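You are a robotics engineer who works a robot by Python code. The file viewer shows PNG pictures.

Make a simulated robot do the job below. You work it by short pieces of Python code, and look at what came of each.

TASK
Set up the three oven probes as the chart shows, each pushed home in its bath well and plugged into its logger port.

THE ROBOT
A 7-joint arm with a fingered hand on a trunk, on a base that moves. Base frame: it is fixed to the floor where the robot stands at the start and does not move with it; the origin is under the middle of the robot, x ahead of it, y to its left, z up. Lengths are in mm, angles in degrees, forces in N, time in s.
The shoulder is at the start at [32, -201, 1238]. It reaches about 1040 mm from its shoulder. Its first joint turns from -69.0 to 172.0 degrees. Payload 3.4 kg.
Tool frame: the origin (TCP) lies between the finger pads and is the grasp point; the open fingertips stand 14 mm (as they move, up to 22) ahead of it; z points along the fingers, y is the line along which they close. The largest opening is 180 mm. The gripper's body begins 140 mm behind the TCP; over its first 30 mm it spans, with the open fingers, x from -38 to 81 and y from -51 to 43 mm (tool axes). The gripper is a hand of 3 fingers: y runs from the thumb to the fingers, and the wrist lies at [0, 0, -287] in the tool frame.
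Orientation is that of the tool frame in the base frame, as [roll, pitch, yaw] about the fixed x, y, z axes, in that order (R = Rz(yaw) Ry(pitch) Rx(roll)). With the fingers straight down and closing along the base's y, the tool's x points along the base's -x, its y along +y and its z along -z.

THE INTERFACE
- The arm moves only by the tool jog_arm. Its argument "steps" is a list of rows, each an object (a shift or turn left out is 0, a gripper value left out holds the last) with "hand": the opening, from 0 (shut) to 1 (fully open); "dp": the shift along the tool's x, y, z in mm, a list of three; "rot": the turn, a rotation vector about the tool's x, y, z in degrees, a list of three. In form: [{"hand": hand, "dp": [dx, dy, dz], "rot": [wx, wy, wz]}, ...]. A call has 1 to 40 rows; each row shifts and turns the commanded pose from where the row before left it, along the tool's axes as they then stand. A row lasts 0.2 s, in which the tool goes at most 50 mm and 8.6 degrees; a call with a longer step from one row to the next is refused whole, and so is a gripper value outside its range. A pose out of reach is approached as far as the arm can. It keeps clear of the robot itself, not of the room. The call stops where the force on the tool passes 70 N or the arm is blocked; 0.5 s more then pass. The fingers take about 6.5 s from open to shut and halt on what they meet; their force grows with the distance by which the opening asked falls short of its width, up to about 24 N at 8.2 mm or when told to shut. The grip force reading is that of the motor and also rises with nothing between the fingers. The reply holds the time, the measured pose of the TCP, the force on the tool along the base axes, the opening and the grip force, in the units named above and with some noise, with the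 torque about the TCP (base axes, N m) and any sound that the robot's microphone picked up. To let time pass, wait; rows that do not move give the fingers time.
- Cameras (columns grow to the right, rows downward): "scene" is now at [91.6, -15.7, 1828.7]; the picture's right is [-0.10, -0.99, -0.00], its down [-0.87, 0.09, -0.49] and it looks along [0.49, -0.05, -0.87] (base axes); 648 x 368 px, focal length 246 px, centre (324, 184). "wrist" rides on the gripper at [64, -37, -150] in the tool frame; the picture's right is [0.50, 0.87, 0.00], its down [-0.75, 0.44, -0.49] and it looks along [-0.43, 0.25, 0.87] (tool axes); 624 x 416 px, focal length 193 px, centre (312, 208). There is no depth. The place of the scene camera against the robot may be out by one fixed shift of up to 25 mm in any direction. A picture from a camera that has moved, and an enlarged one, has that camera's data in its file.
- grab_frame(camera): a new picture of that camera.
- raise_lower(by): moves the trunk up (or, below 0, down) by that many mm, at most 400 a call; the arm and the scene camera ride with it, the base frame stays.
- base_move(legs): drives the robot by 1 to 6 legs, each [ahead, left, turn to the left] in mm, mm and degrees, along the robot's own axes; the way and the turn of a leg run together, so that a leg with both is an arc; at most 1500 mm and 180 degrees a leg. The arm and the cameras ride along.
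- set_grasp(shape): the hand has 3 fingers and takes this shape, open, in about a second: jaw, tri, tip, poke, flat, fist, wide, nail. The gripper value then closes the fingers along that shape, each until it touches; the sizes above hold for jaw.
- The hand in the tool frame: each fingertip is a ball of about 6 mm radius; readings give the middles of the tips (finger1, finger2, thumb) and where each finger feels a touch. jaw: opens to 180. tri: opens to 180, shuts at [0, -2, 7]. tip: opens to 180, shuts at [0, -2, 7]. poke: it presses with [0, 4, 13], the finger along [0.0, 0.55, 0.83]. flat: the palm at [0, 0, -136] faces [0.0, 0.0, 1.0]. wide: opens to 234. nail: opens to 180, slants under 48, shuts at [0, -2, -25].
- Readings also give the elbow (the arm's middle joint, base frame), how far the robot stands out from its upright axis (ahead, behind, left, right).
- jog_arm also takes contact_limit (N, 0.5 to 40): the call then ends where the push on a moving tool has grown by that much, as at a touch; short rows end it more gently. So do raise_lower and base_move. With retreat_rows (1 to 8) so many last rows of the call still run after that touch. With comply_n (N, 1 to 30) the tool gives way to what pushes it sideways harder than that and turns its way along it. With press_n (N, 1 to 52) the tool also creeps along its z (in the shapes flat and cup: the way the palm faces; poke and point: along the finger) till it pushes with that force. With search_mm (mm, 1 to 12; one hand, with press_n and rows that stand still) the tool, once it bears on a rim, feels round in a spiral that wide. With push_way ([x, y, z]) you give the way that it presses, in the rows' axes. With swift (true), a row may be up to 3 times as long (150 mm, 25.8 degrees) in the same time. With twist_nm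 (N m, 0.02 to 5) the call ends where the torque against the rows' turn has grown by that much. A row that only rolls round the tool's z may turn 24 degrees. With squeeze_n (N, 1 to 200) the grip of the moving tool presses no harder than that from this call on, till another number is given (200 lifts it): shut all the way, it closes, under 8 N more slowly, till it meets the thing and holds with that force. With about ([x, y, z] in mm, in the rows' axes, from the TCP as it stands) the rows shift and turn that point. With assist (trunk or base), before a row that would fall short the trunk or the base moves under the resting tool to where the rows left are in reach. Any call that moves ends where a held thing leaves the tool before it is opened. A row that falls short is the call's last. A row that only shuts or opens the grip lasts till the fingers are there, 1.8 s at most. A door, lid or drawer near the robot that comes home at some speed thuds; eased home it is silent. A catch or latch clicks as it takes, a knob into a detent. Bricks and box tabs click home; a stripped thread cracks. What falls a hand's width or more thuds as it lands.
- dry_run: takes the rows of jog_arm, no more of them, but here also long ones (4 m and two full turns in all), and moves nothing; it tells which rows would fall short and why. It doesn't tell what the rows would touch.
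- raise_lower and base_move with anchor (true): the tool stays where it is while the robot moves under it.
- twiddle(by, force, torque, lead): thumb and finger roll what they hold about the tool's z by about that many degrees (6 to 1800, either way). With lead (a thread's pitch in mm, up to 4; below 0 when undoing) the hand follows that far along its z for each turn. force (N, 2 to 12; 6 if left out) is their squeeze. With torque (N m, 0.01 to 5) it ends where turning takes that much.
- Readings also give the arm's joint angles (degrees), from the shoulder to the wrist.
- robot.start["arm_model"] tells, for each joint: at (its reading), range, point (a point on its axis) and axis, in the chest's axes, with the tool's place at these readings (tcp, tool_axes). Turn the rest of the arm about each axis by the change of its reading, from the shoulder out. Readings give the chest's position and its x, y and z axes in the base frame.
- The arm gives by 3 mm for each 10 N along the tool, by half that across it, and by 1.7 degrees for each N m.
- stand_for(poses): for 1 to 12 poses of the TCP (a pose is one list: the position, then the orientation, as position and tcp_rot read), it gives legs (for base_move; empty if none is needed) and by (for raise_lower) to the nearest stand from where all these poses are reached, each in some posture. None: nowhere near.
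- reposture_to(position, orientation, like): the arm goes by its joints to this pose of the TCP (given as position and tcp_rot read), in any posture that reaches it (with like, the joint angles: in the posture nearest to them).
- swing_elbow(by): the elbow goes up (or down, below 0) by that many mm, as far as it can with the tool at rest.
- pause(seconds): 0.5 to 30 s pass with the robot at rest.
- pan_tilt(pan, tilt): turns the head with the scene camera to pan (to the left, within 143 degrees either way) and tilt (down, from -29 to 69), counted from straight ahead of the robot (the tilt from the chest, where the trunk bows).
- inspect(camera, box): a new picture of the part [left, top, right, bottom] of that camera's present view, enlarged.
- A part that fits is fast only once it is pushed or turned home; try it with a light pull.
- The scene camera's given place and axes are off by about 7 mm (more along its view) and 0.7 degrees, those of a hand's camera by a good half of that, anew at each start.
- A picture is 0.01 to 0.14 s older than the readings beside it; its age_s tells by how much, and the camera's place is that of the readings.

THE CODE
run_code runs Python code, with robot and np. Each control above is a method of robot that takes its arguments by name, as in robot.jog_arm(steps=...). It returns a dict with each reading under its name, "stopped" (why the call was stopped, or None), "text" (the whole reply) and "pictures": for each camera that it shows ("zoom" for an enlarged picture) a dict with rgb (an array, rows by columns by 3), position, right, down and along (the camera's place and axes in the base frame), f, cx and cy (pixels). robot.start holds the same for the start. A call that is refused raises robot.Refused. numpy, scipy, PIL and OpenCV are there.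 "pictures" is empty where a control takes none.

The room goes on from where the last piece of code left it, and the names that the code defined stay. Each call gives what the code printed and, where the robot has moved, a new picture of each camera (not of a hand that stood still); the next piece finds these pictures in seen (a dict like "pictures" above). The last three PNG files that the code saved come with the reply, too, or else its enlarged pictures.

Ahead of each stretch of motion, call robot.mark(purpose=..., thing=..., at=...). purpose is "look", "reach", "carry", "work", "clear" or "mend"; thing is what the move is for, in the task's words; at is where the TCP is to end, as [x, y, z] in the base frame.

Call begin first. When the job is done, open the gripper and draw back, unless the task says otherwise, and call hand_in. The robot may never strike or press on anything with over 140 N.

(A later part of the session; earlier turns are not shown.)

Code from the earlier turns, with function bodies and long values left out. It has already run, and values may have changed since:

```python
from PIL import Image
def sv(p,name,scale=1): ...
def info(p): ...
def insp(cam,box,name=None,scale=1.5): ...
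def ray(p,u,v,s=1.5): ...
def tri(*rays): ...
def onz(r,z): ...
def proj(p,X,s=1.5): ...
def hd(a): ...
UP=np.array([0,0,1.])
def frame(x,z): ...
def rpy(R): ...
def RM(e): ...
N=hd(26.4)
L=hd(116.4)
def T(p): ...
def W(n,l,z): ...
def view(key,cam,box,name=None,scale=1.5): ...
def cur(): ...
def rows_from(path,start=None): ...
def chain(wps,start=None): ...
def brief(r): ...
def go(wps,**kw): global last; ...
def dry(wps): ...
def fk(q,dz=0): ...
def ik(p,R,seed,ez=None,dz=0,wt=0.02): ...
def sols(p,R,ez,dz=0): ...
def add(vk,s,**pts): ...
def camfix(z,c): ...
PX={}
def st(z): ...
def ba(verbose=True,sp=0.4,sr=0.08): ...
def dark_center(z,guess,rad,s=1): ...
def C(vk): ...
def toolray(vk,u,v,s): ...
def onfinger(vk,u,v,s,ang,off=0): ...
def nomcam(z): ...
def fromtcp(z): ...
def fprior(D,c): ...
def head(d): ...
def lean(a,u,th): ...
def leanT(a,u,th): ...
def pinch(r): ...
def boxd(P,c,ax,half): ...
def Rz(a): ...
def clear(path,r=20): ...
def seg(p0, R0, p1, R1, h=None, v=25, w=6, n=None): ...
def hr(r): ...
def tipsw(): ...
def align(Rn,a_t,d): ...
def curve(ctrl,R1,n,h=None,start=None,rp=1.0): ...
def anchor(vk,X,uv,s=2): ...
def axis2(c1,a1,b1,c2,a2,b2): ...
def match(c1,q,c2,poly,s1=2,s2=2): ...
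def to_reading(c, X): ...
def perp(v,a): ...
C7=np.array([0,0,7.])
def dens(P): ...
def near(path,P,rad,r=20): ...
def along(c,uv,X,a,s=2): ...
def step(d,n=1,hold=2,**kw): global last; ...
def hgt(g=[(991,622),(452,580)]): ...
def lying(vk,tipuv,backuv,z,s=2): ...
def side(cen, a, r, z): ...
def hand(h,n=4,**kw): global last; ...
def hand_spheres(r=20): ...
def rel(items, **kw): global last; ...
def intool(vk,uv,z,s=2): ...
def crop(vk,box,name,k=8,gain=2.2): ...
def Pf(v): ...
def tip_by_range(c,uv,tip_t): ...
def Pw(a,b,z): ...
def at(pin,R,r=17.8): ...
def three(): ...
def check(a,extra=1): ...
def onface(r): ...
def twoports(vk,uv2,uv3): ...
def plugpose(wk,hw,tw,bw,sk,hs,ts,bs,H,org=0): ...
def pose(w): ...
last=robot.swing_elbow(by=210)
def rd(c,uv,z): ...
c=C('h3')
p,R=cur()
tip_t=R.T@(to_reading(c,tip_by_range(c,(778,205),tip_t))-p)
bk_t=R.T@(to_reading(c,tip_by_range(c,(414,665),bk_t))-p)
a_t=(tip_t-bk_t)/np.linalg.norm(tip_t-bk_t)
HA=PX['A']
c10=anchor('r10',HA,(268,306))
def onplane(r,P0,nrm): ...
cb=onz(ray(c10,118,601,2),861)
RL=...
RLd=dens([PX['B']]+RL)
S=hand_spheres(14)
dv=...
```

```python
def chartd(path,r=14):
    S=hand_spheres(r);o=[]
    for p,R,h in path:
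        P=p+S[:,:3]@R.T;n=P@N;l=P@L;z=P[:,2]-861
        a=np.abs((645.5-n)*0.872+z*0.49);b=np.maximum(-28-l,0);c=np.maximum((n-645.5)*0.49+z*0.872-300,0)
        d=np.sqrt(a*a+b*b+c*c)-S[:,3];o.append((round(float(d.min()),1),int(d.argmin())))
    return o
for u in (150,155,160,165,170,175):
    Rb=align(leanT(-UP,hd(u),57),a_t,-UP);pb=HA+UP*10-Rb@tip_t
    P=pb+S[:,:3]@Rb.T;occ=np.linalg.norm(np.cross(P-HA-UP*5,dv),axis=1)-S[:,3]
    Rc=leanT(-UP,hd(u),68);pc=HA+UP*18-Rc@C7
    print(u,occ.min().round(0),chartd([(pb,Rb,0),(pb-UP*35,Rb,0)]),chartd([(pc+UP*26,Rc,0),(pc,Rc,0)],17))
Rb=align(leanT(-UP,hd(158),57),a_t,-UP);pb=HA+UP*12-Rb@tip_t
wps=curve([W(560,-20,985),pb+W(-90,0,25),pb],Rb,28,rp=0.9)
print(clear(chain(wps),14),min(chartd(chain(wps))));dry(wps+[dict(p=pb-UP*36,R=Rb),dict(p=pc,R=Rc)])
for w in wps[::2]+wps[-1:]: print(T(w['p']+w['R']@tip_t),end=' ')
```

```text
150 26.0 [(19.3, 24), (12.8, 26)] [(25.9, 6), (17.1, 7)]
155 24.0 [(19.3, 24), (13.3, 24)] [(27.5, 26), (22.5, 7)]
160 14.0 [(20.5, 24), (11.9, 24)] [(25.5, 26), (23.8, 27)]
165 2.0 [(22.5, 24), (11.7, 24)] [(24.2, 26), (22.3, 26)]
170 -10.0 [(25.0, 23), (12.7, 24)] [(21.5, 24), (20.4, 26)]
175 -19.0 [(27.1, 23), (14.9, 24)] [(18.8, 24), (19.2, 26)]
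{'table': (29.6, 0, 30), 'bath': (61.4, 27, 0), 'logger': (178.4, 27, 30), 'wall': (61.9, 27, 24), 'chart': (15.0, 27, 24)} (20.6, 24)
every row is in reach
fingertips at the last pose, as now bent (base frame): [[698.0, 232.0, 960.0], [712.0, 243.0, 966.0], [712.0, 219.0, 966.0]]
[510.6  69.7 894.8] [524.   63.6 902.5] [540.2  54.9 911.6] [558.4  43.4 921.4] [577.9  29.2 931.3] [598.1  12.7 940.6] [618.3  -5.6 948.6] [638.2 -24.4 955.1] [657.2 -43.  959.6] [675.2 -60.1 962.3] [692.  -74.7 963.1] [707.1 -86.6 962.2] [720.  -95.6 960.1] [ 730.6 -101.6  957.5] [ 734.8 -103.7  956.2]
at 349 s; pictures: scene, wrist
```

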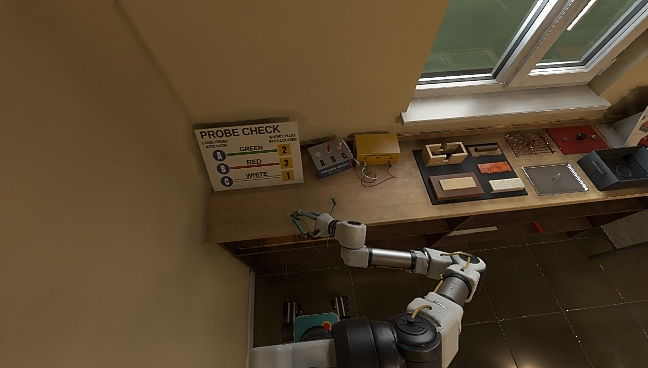

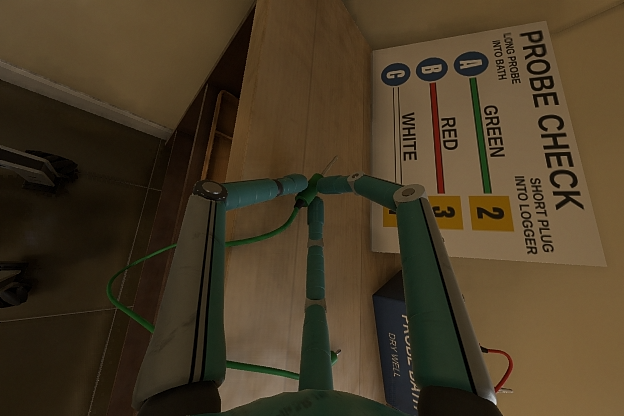

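```python
Rb=align(leanT(-UP,hd(157),57),a_t,-UP);pb=HA+UP*12-Rb@tip_t
wps=curve([W(560,-20,985),pb+W(-90,0,33),pb],Rb,28,rp=0.9)
go(wps)
view('i0','wrist',[280,130,384,214],'a.png',2)
view('i0s','scene',[296,126,350,157],'b.png',2)
```

```text
28 rows
stopped None | pos [697.7, 236.3, 1026.4] rot [-162.4, 29.9, -168.7] F [-1.4, -0.6, 0.1] w 15.2 gf 2.6
  tips [[8.2, 3.3, 6.2], [-9.3, 6.8, 6.7], [-1.3, -14.4, 6.9]] J [98.2, 10.5, -100.2, 78.3, 66.2, -96.6, -3.8] elbow [466.7, -66.7, 1275.2]
   torque: [0.0, 0.03, -0.01]
   touch: [-, [-7.1, 1.8, 6.8], [-2.1, -10.0, 8.1]]
   joints allow a turn about the tool's z of: [230.0, -170.0]
at 355 s; pictures: scene, wrist, a.png, b.png
```

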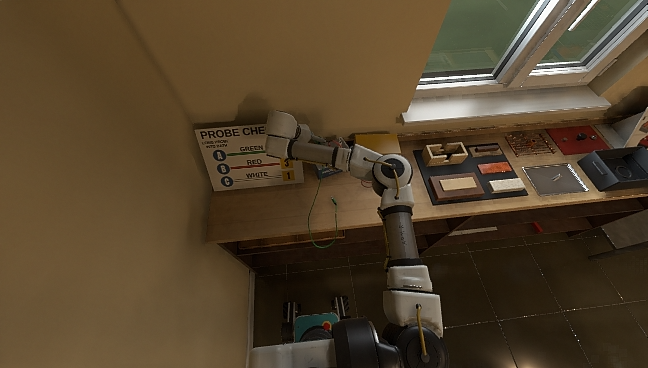

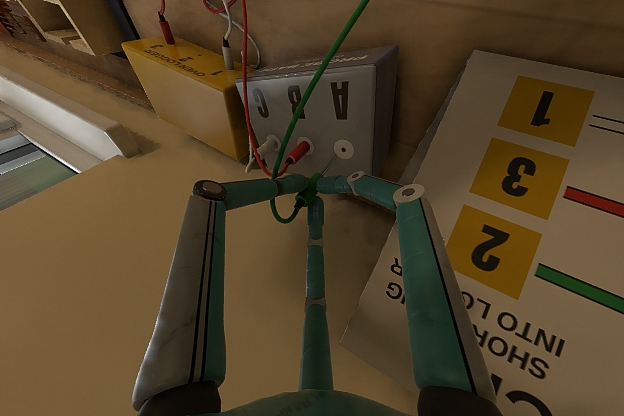

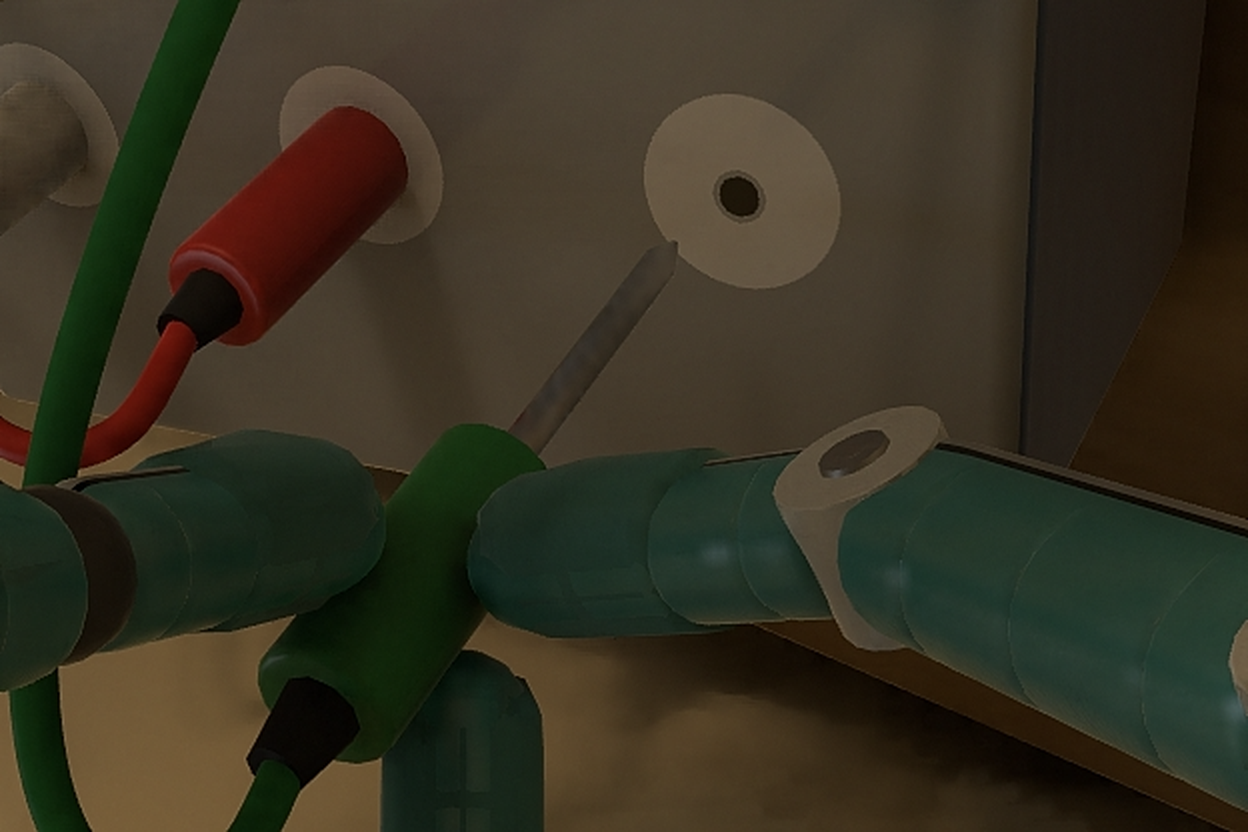

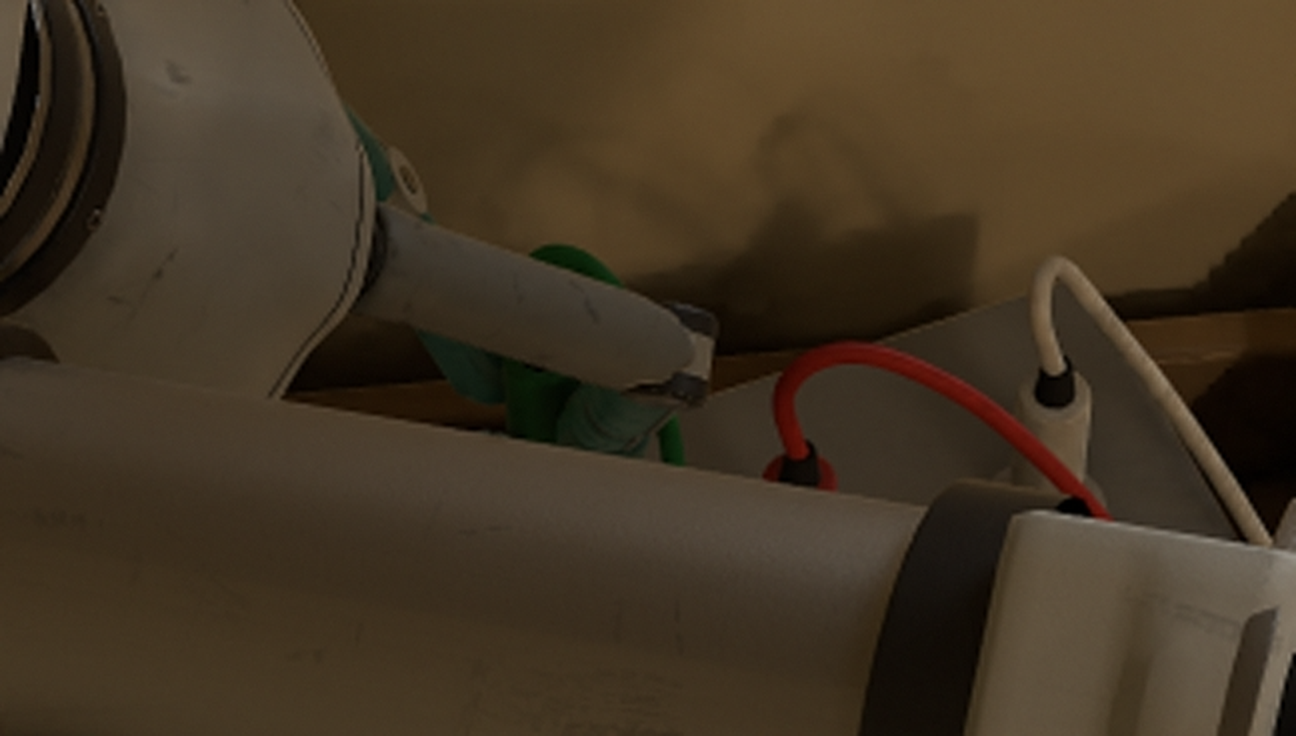

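```python
def ctip(vk,hole,tip,back):
    cw=anchor(vk,HA,hole);t=tip_by_range(cw,tip,tip_t);b=tip_by_range(cw,back,bk_t)
    print('tip',T(t-HA),'back',T(b-HA),'cam shift',T(cw['position']-C(vk)['position']),'Hr',T(to_reading(cw,HA)-HA));return cw,t,b
cw,t,b=ctip('i0',(739,196),(675,242),(334,701))
print('B',T(onz(ray(cw,361,155,2),HA[2])-PX['B']),np.linalg.norm(onz(ray(cw,361,155,2),HA[2])-HA),np.linalg.norm(PX['B']-HA),T(ray(cw,675,242,2)[1]*10))
import cv2
im=np.mean([np.asarray(robot.inspect(camera='wrist',box=[310,118,388,170])['pictures']['zoom']['rgb']).astype(float) for i in range(3)],axis=0).mean(2)
im=cv2.GaussianBlur(im,(0,0),1.0);lo,hi=np.percentile(im,[25,99.5])
Image.fromarray((np.clip((im-lo)/(hi-lo),0,1)*255).astype(np.uint8)).resize((1248,832),Image.BICUBIC).save('a.png')
```

```text
tip [-0.1 -2.6 12.4] back [-0.5 -0.7 91. ] cam shift [-0.   0.4 -0.1] Hr [ 1.5 -1.9 -1.7]
B [-0.7  0.2  0. ] 51.698761455601556 52.082822789061694 [ 5.8 -2.4 -7.8]
at 355 s; pictures: a.png
```

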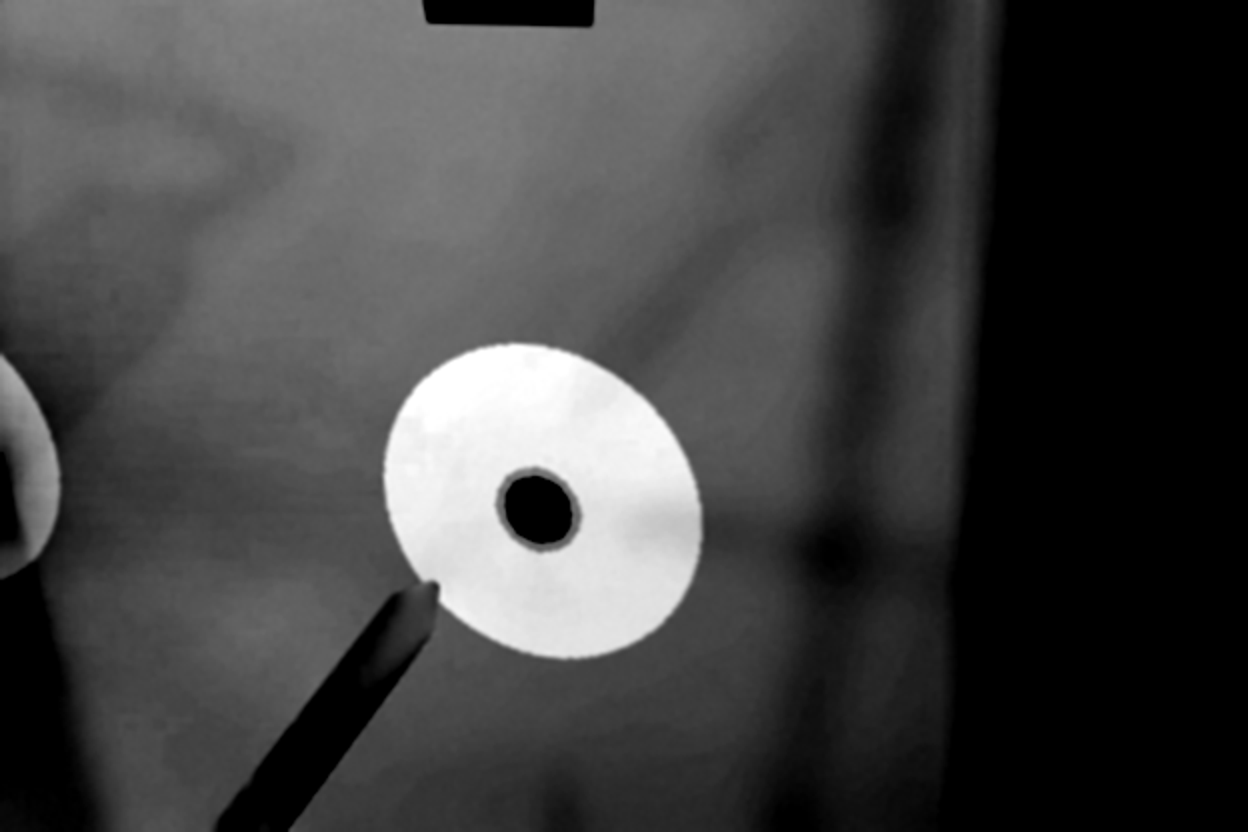

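```python
def enh(box,name,n=3,pc=(25,99.5)):
    im=np.mean([np.asarray(robot.inspect(camera='wrist',box=box)['pictures']['zoom']['rgb']).astype(float) for i in range(n)],axis=0).mean(2)
    im=cv2.GaussianBlur(im,(0,0),1.0);lo,hi=np.percentile(im,pc)
    Image.fromarray((np.clip((im-lo)/(hi-lo),0,1)*255).astype(np.uint8)).resize((1248,832),Image.BICUBIC).save(name)
step(W(0.4,2.5,-10.5),n=4,hold=1,contact_limit=2.5)
view('i1','wrist',[280,130,384,214],'a.png',2);enh([310,130,388,182],'b.png')
```

```text
[ 728.2  -95.2 1016.7] F [-0.2, 0.2, 0.0] gf 2.5 w 15.2 None None
at 357 s; pictures: scene, wrist, a.png, b.png
```

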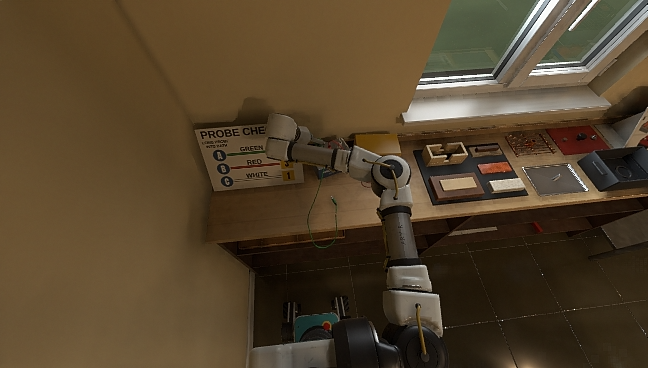

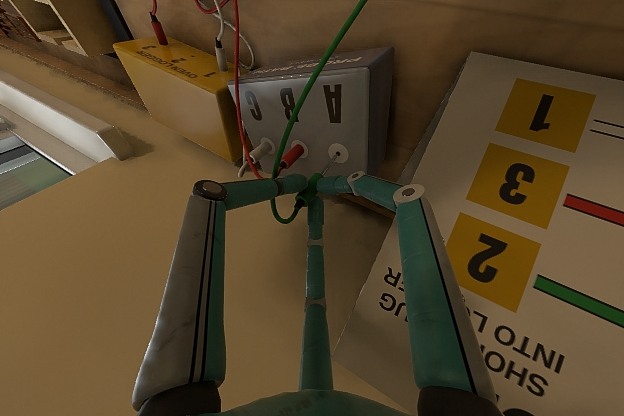

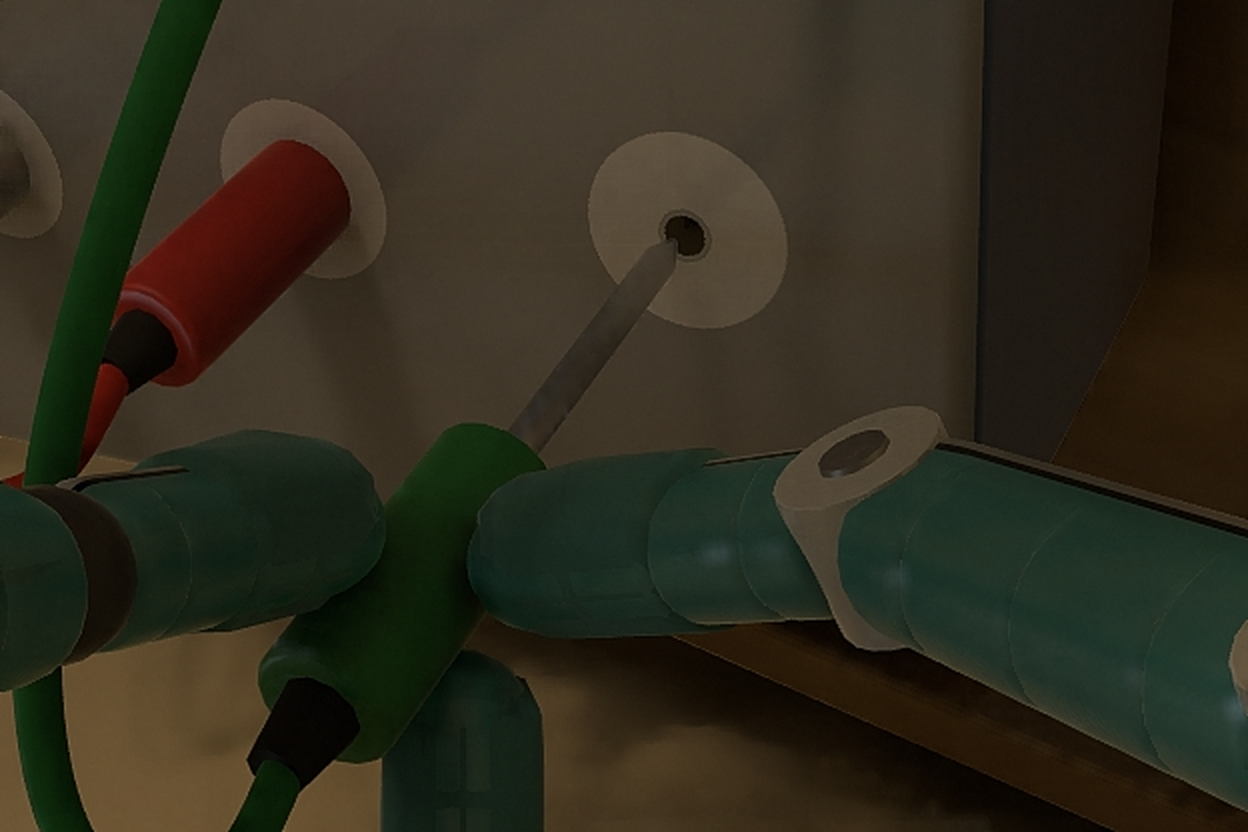

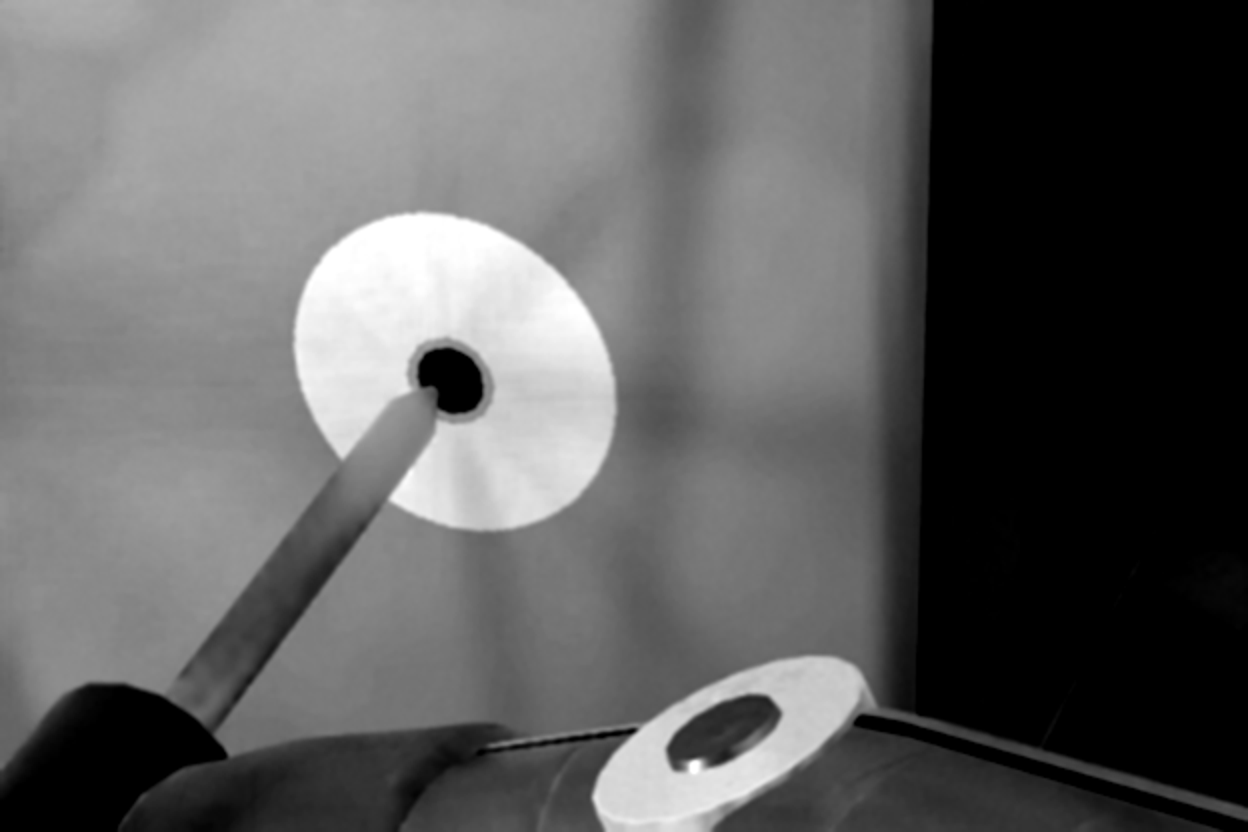

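```python
cw,t,b=ctip('i1',(685,236),(675,241),(334,701));HrA=to_reading(cw,HA)
robot.mark(purpose='work',thing='green probe into bath well A',at=(HA+UP*30).tolist())
p0=cur()[0]
rel([(W(0,0.4,-6),4,None),(-UP*20,6,None),(0,2,None)],contact_limit=2.5);print(T(cur()[0]-p0))
view('i2','wrist',[280,130,384,214],'a.png',2)
view('i2s','scene',[296,126,350,157],'b.png',2)
```

```text
tip [ 0.1 -0.6  1.4] back [-0.3  1.4 80.1] cam shift [-1.2  0.6 -1. ] Hr [-0.5 -0.5 -0.5]
stopped stopped in row 11: the force on the tool changed by as much as was asked; the commanded pose now lies on the row's line, as far along as the tool got | pos [694.7, 239.2, 993.6] rot [-162.3, 29.2, -168.7] F [0.7, -0.1, -2.8] w 15.1 gf 2.6
  tips [[8.2, 3.3, 6.2], [-9.3, 6.8, 6.7], [0.4, -15.2, 7.4]] J [96.1, 9.9, -101.9, 77.4, 65.3, -94.5, -2.8] elbow [468.1, -63.0, 1262.5]
   torque: [0.03, -0.01, -0.02]
   touch: [-, [-8.8, 2.7, 7.2], [-2.5, -10.4, 7.3]]
   joints allow a turn about the tool's z of: [220.0, -170.0]
   stopped in row 11: the force on the tool changed by as much as was asked; the commanded pose now lies on the row's line, as far along as the tool got
[  0.4   0.6 -23.1]
at 359 s; pictures: scene, wrist, a.png, b.png
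```

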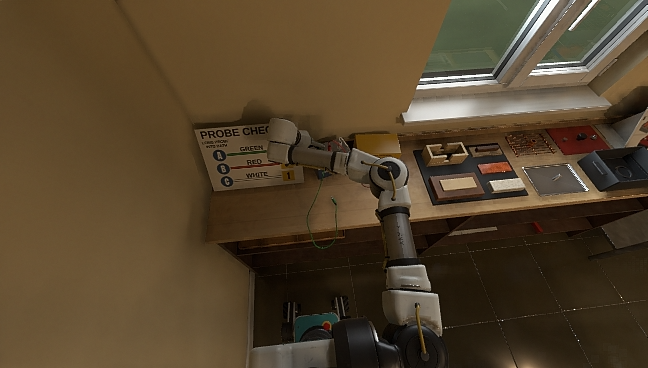

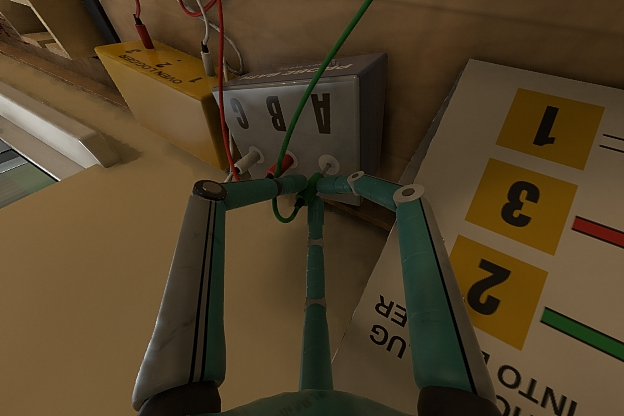

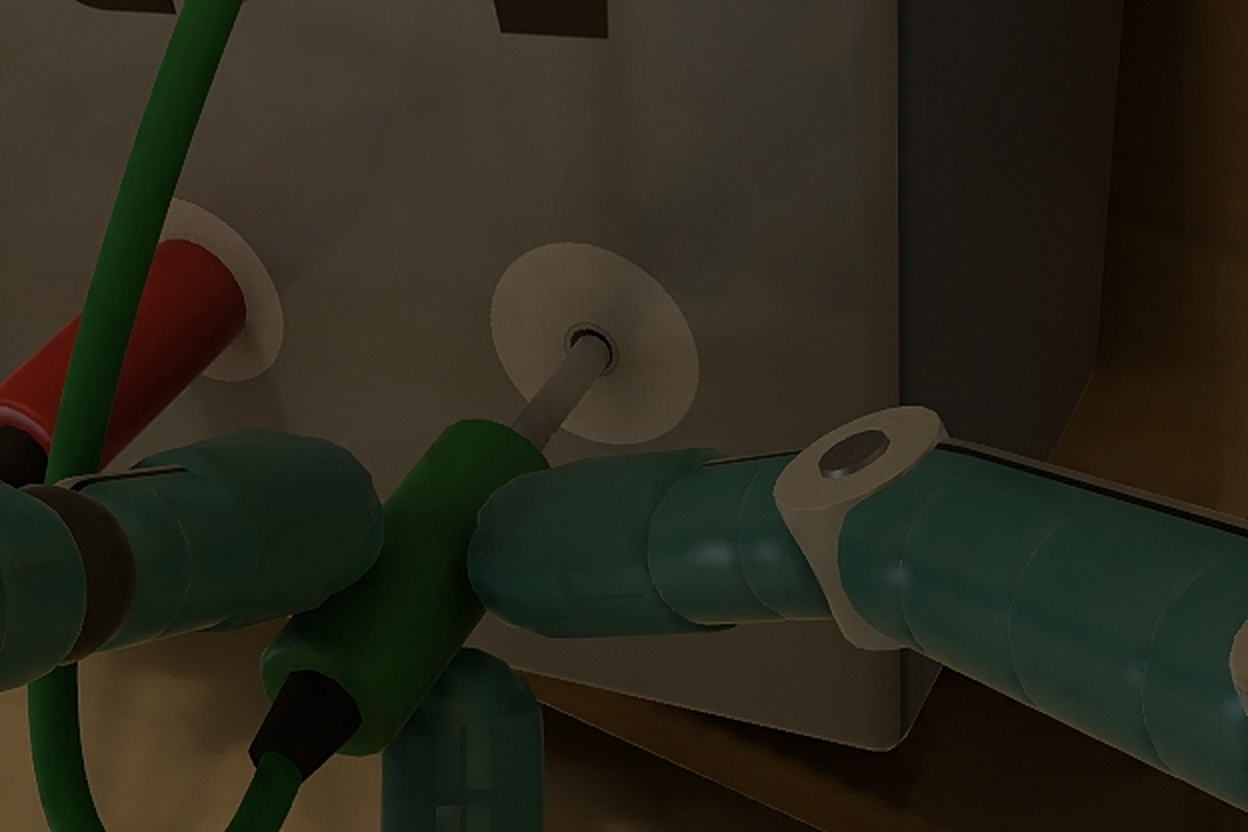

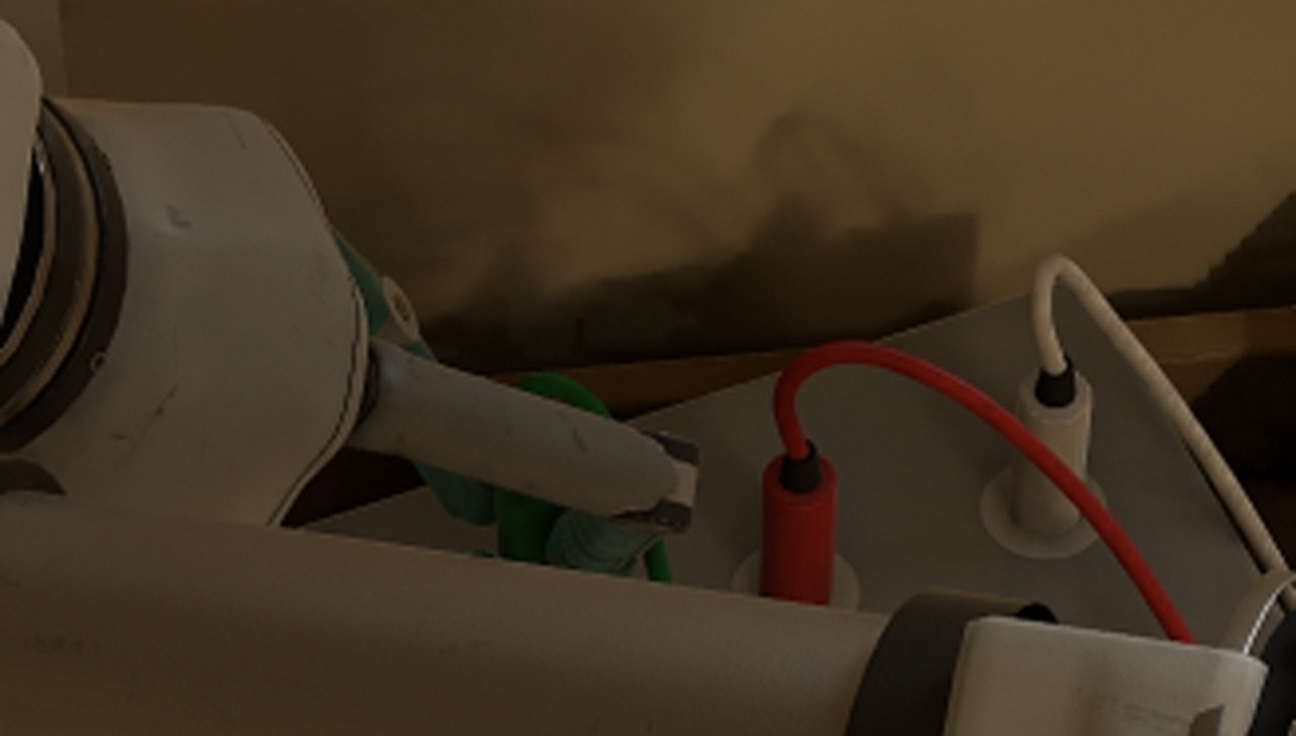

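```python
cw=anchor('i2',HA,(592,349));HrA=(HrA+to_reading(cw,HA))/2;print(T(HrA-HA),along(cw,(335,693),HA,UP),[T(q-HrA) for q in tipsw()])
Rc=leanT(-UP,hd(161),68);pc=HrA+UP*44+L*0.5-Rc@C7;p,R=cur()
wps=[dict(p=p,R=R,h=22/180,n=2),dict(p=pc,R=Rc,n=5)];print(chartd(chain(wps),16.5))
go(wps)
print([T(q-HrA) for q in tipsw()],T(tipsw().mean(0)-HrA))
view('i3','wrist',[280,130,384,214],'a.png',2)
view('i3s','scene',[296,126,350,157],'b.png',2)
```

```text
[-0.5 -0.5 -0.4] (np.float64(55.7), array([ 0.5,  1.2, -0. ])) [array([-9. , 11.7, 39.7]), array([ 7.3, 10.6, 46.9]), array([-9.2, -6.9, 47.5])]
[(11.7, 24), (11.7, 24), (14.7, 24), (17.8, 24), (19.9, 26), (22.4, 26), (25.3, 26)]
7 rows
stopped None | pos [703.3, 234.6, 997.1] rot [-168.7, 19.2, -167.0] F [-0.9, 0.5, 0.3] w 22.0 gf 0.2
  tips [[14.6, 9.0, 6.7], [-14.8, 8.8, 7.0], [0.2, -16.6, 6.5]] J [95.9, 12.6, -96.1, 72.8, 73.2, -91.4, -15.1] elbow [472.4, -80.4, 1262.6]
   torque: [0.01, 0.0, 0.02]
   joints allow a turn about the tool's z of: [230.0, -150.0]
[array([-9. , 11.4, 40.6]), array([18. ,  4.7, 50. ]), array([ -3.3, -15.7,  50.3])] [ 1.9  0.1 47. ]
at 362 s; pictures: scene, wrist, a.png, b.png
```

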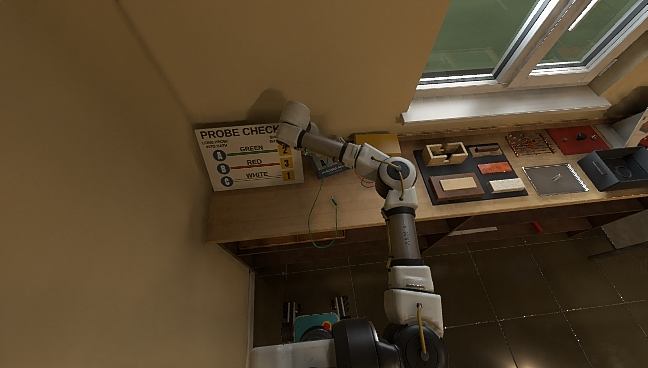

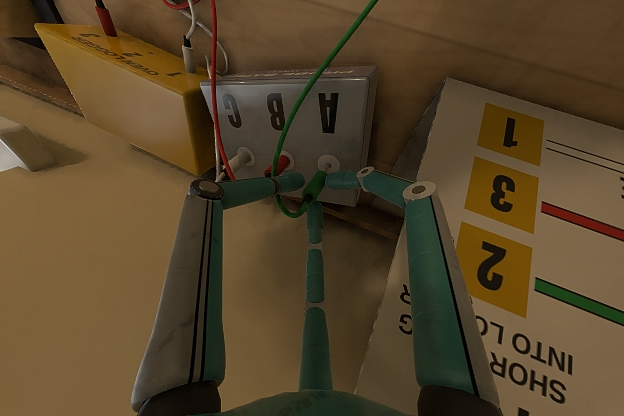

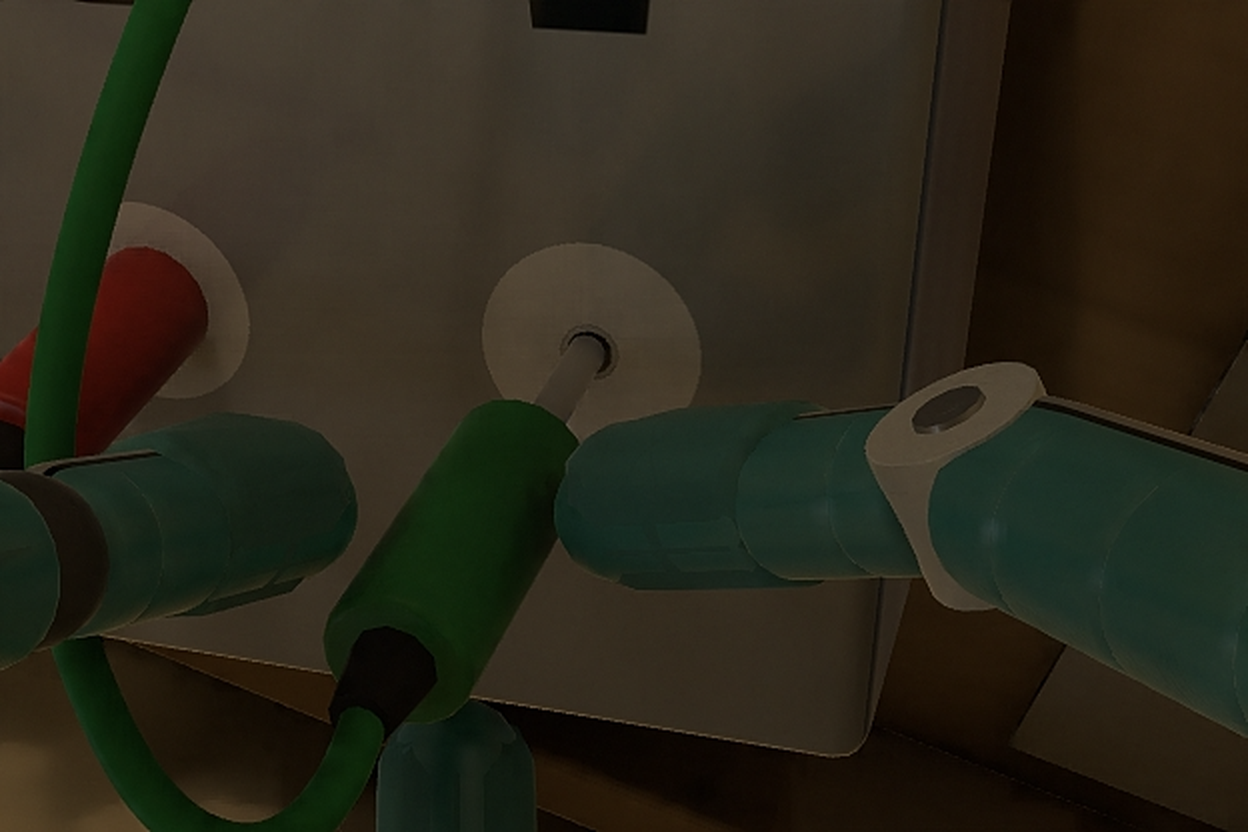

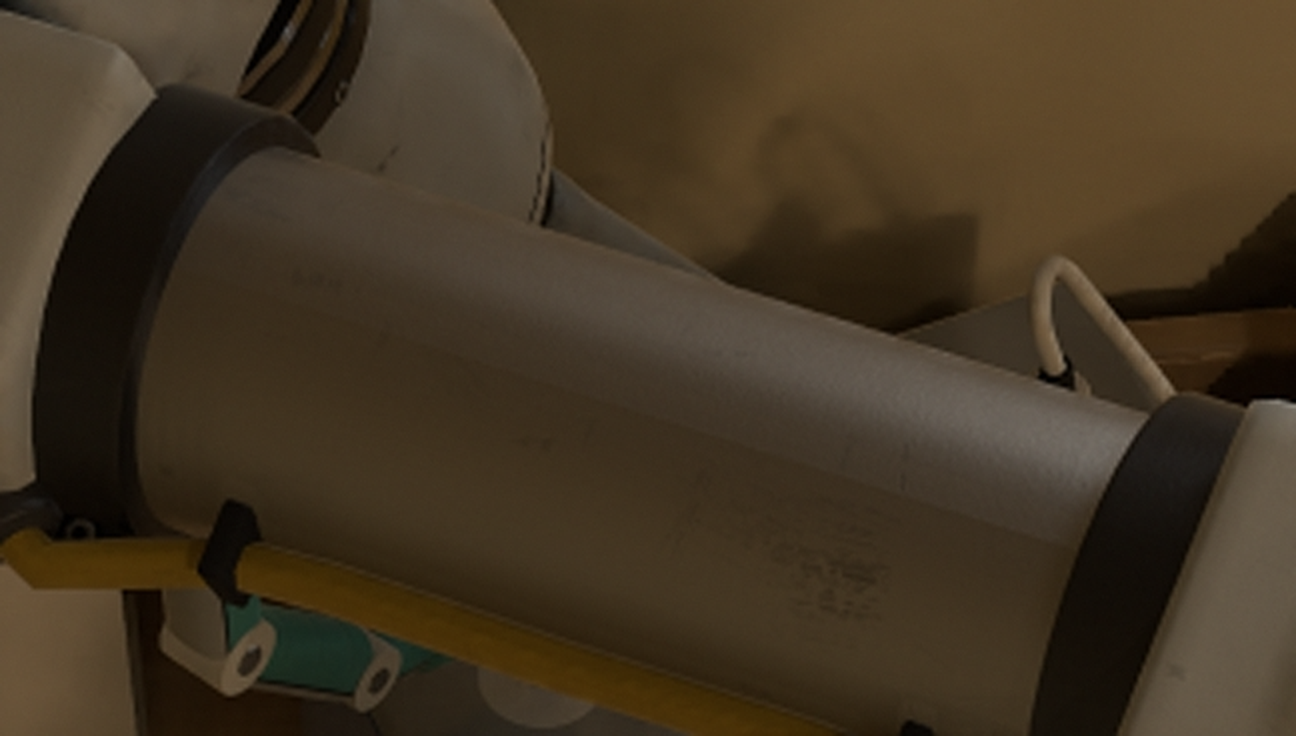

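```python
cw=anchor('i3',HA,(590,351));Hn=to_reading(cw,HA);m=T(tipsw().mean(0)-Hn);print(T(Hn-HA),m,along(cw,(399,660),HA,UP))
rel([(W(np.clip(-m[0],-2.5,1),np.clip(-m[1],-1,1.5),-3),2,None),(0,4,4)],squeeze_n=8.5)
view('i4','wrist',[280,130,384,214],'a.png',2)
p0=cur()[0]
if three():
    for i in range(9):
        F=step(-UP*4,n=2,hold=0)[2]
        if last.get('heard') or F>15 or last['stopped']: break
    print(T(cur()[0]-p0))
    view('i5','wrist',[280,130,384,214],'b.png',2)
```

```text
[-0.5 -1.3  0.6] [ 1.8  1.  46. ] (np.float64(57.3), array([-0.2, -0.9,  0. ]))
stopped None | pos [702.6, 231.9, 993.0] rot [-168.7, 19.2, -167.0] F [-0.6, 0.3, 0.3] w 10.0 gf 6.4
  tips [[9.9, 6.5, 6.8], [-10.2, 6.4, 7.7], [-0.1, -10.2, 6.6]] J [95.7, 13.2, -96.2, 73.7, 73.0, -91.3, -14.6] elbow [475.5, -82.6, 1263.0]
   mean force: [-0.46, -0.01, -0.15]
   torque: [-0.03, 0.01, -0.01]
   touch: [[7.0, 5.4, 9.6], [-6.7, 4.1, 7.7], [-1.3, -5.4, 6.3]]
   joints allow a turn about the tool's z of: [230.0, -150.0]
[ 731.3 -102.5  989.9] F [-0.5, 0.1, 0.9] gf 5.9 w 10.1 None None
[ 730.3 -103.6  987.5] F [0.3, 0.3, 4.5] gf 8.7 w 10.9 None None
[ 731.  -103.2  983.5] F [-0.2, 0.9, 4.6] gf 8.6 w 10.7 None None
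[ 731.5 -103.7  981. ] F [0.4, 0.2, 4.3] gf 8.4 w 10.7 None None
[ 731.3 -102.8  976. ] F [0.3, 0.6, 5.9] gf 8.5 w 10.7 None None
[ 731.7 -103.7  969.9] F [-0.4, 0.9, 4.4] gf 8.7 w 10.7 None None
[ 732.3 -103.9  968.8] F [-1.3, 1.6, 7.0] gf 8.6 w 10.7 snap None
[ -0.2   0.8 -24.2]
at 371 s; pictures: scene, wrist, a.png, b.png
```

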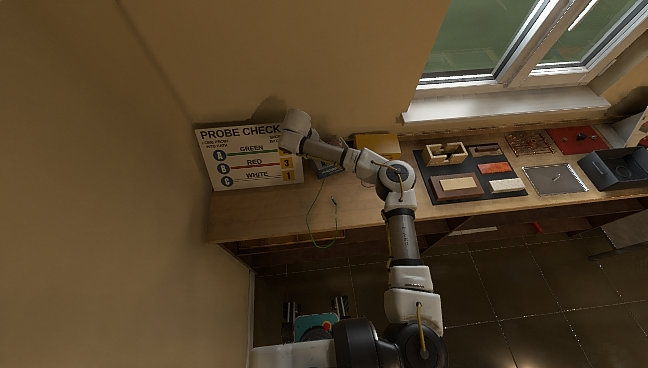

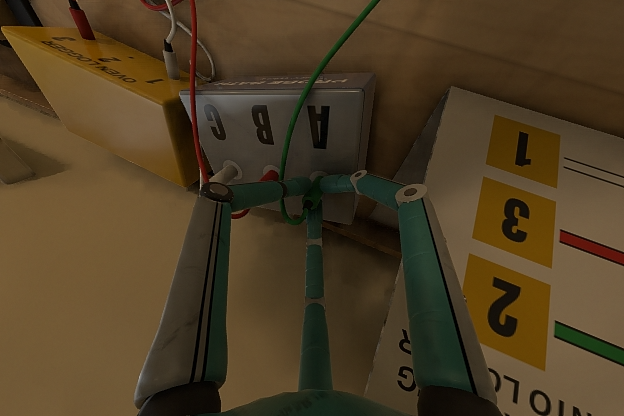

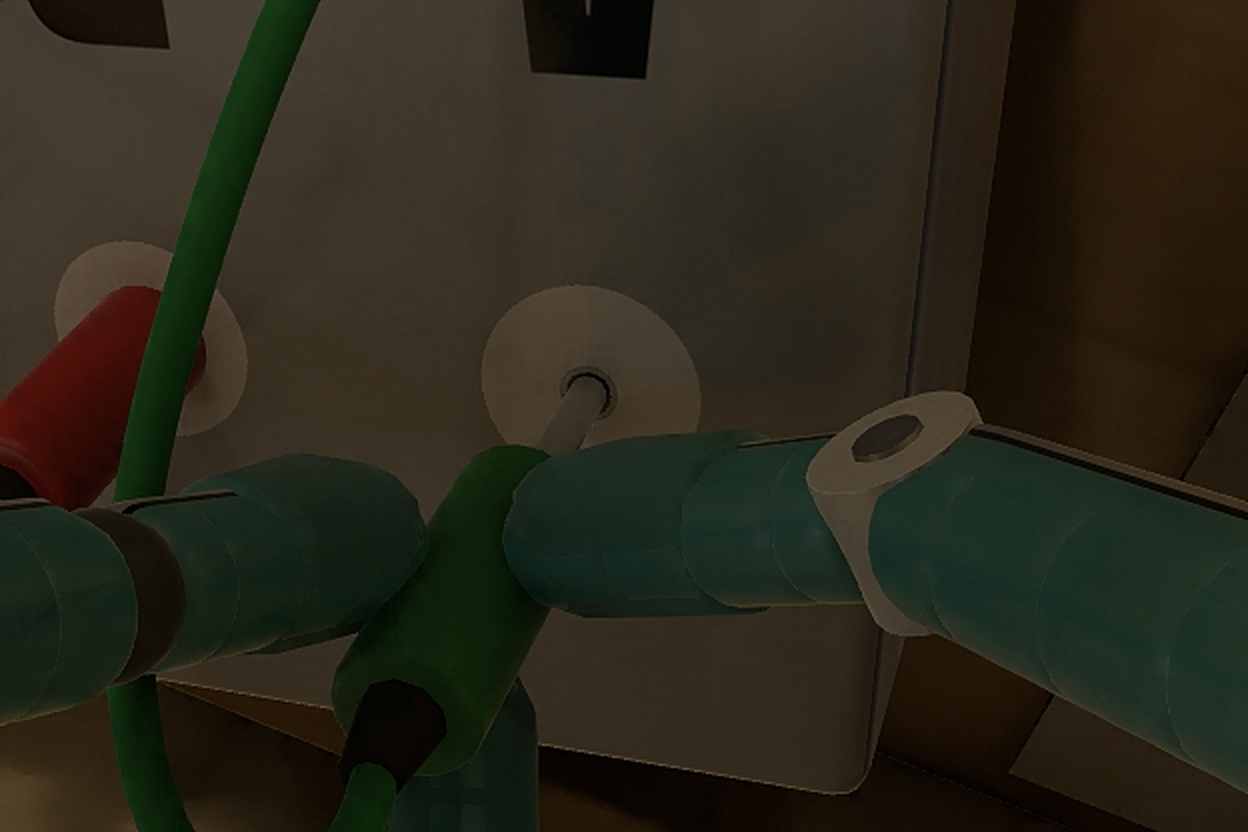

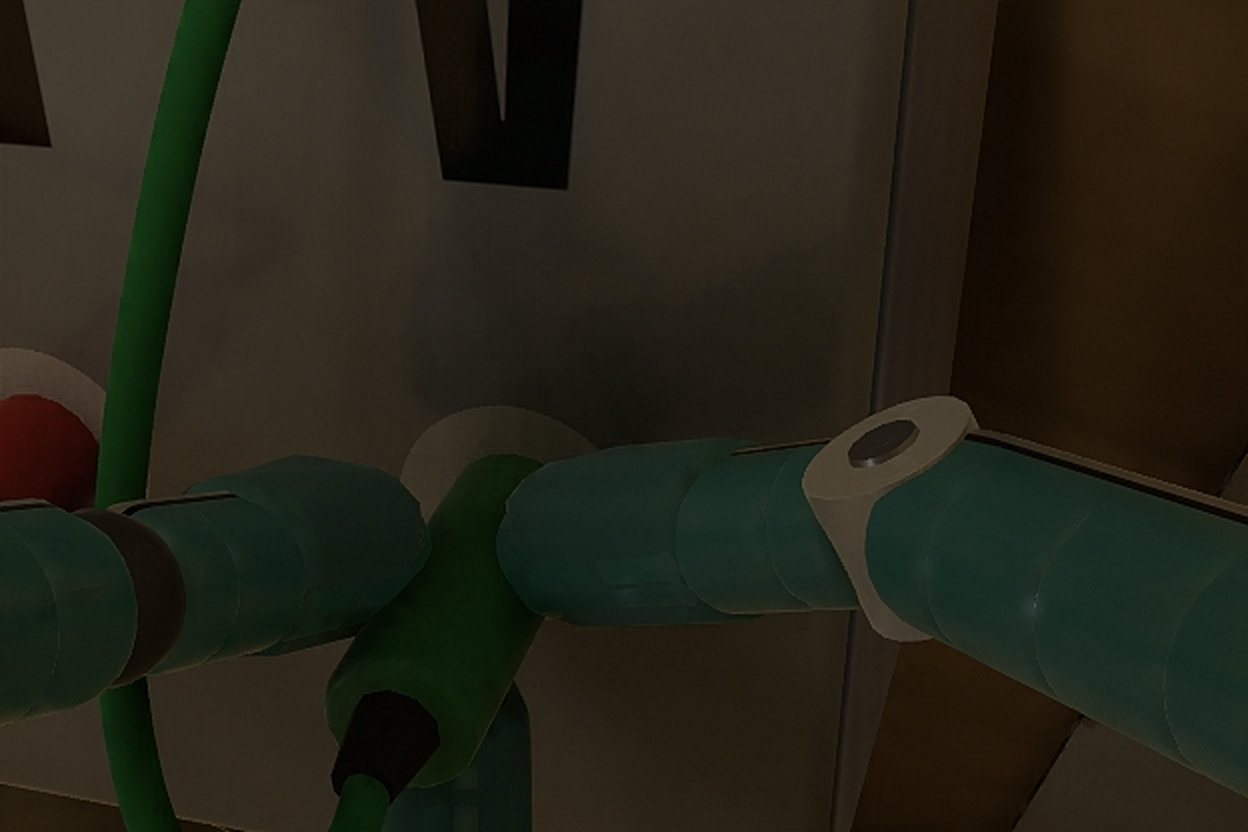

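```python
F=step(-UP*5,n=3,hold=2)[2]
if F<14: F=step(-UP*2,n=1,hold=2)[2]
ok=check(-UP);print(ok);brief(last)
view('i6','wrist',[280,130,384,214],'a.png',2)
```

```text
[ 731.4 -104.5  967.2] F [-0.47, -0.61, 13.56] gf 8.1 w 10.8 None None
[ 731.3 -102.   965.7] F [-0.52, -0.93, 15.07] gf 7.9 w 11.4 None None
[ 731.1 -101.9  965.3] F [-0.82, -0.22, 15.74] gf 8.5 w 11.5 None None
[ 730.4 -103.4  966.4] F [-1.2, 0.43, 6.16] gf 8.2 w 10.8 None None
[ 731.3 -104.3  968.3] F [-0.23, -0.23, 0.92] gf 8.4 w 10.7 None None
[ 731.1 -102.8  969.8] F [-1.1, 0.08, -0.25] gf 5.9 w 7.6 None None
[ 730.9 -102.7  970.2] F [0.05, 0.33, -0.19] gf 5.8 w 7.6 None None
pull 0.19
False
stopped None | pos [700.3, 233.0, 970.2] rot [-168.8, 19.3, -167.0] F [0.4, 0.1, -0.1] w 7.6 gf 5.8
  tips [[10.2, 6.7, 7.1], [-11.3, 6.7, 7.7], [-0.2, -9.4, 7.1]] J [94.5, 13.3, -97.7, 74.2, 72.3, -89.5, -13.5] elbow [476.4, -82.1, 1249.6]
   mean force: [0.05, 0.33, -0.19]
   torque: [0.04, 0.03, -0.01]
   touch: [[6.8, 5.3, 8.6], [-7.0, 5.1, 6.7], [-1.0, -6.5, 7.3]]
   joints allow a turn about the tool's z of: [230.0, -160.0]
at 378 s; pictures: scene, wrist, a.png
```

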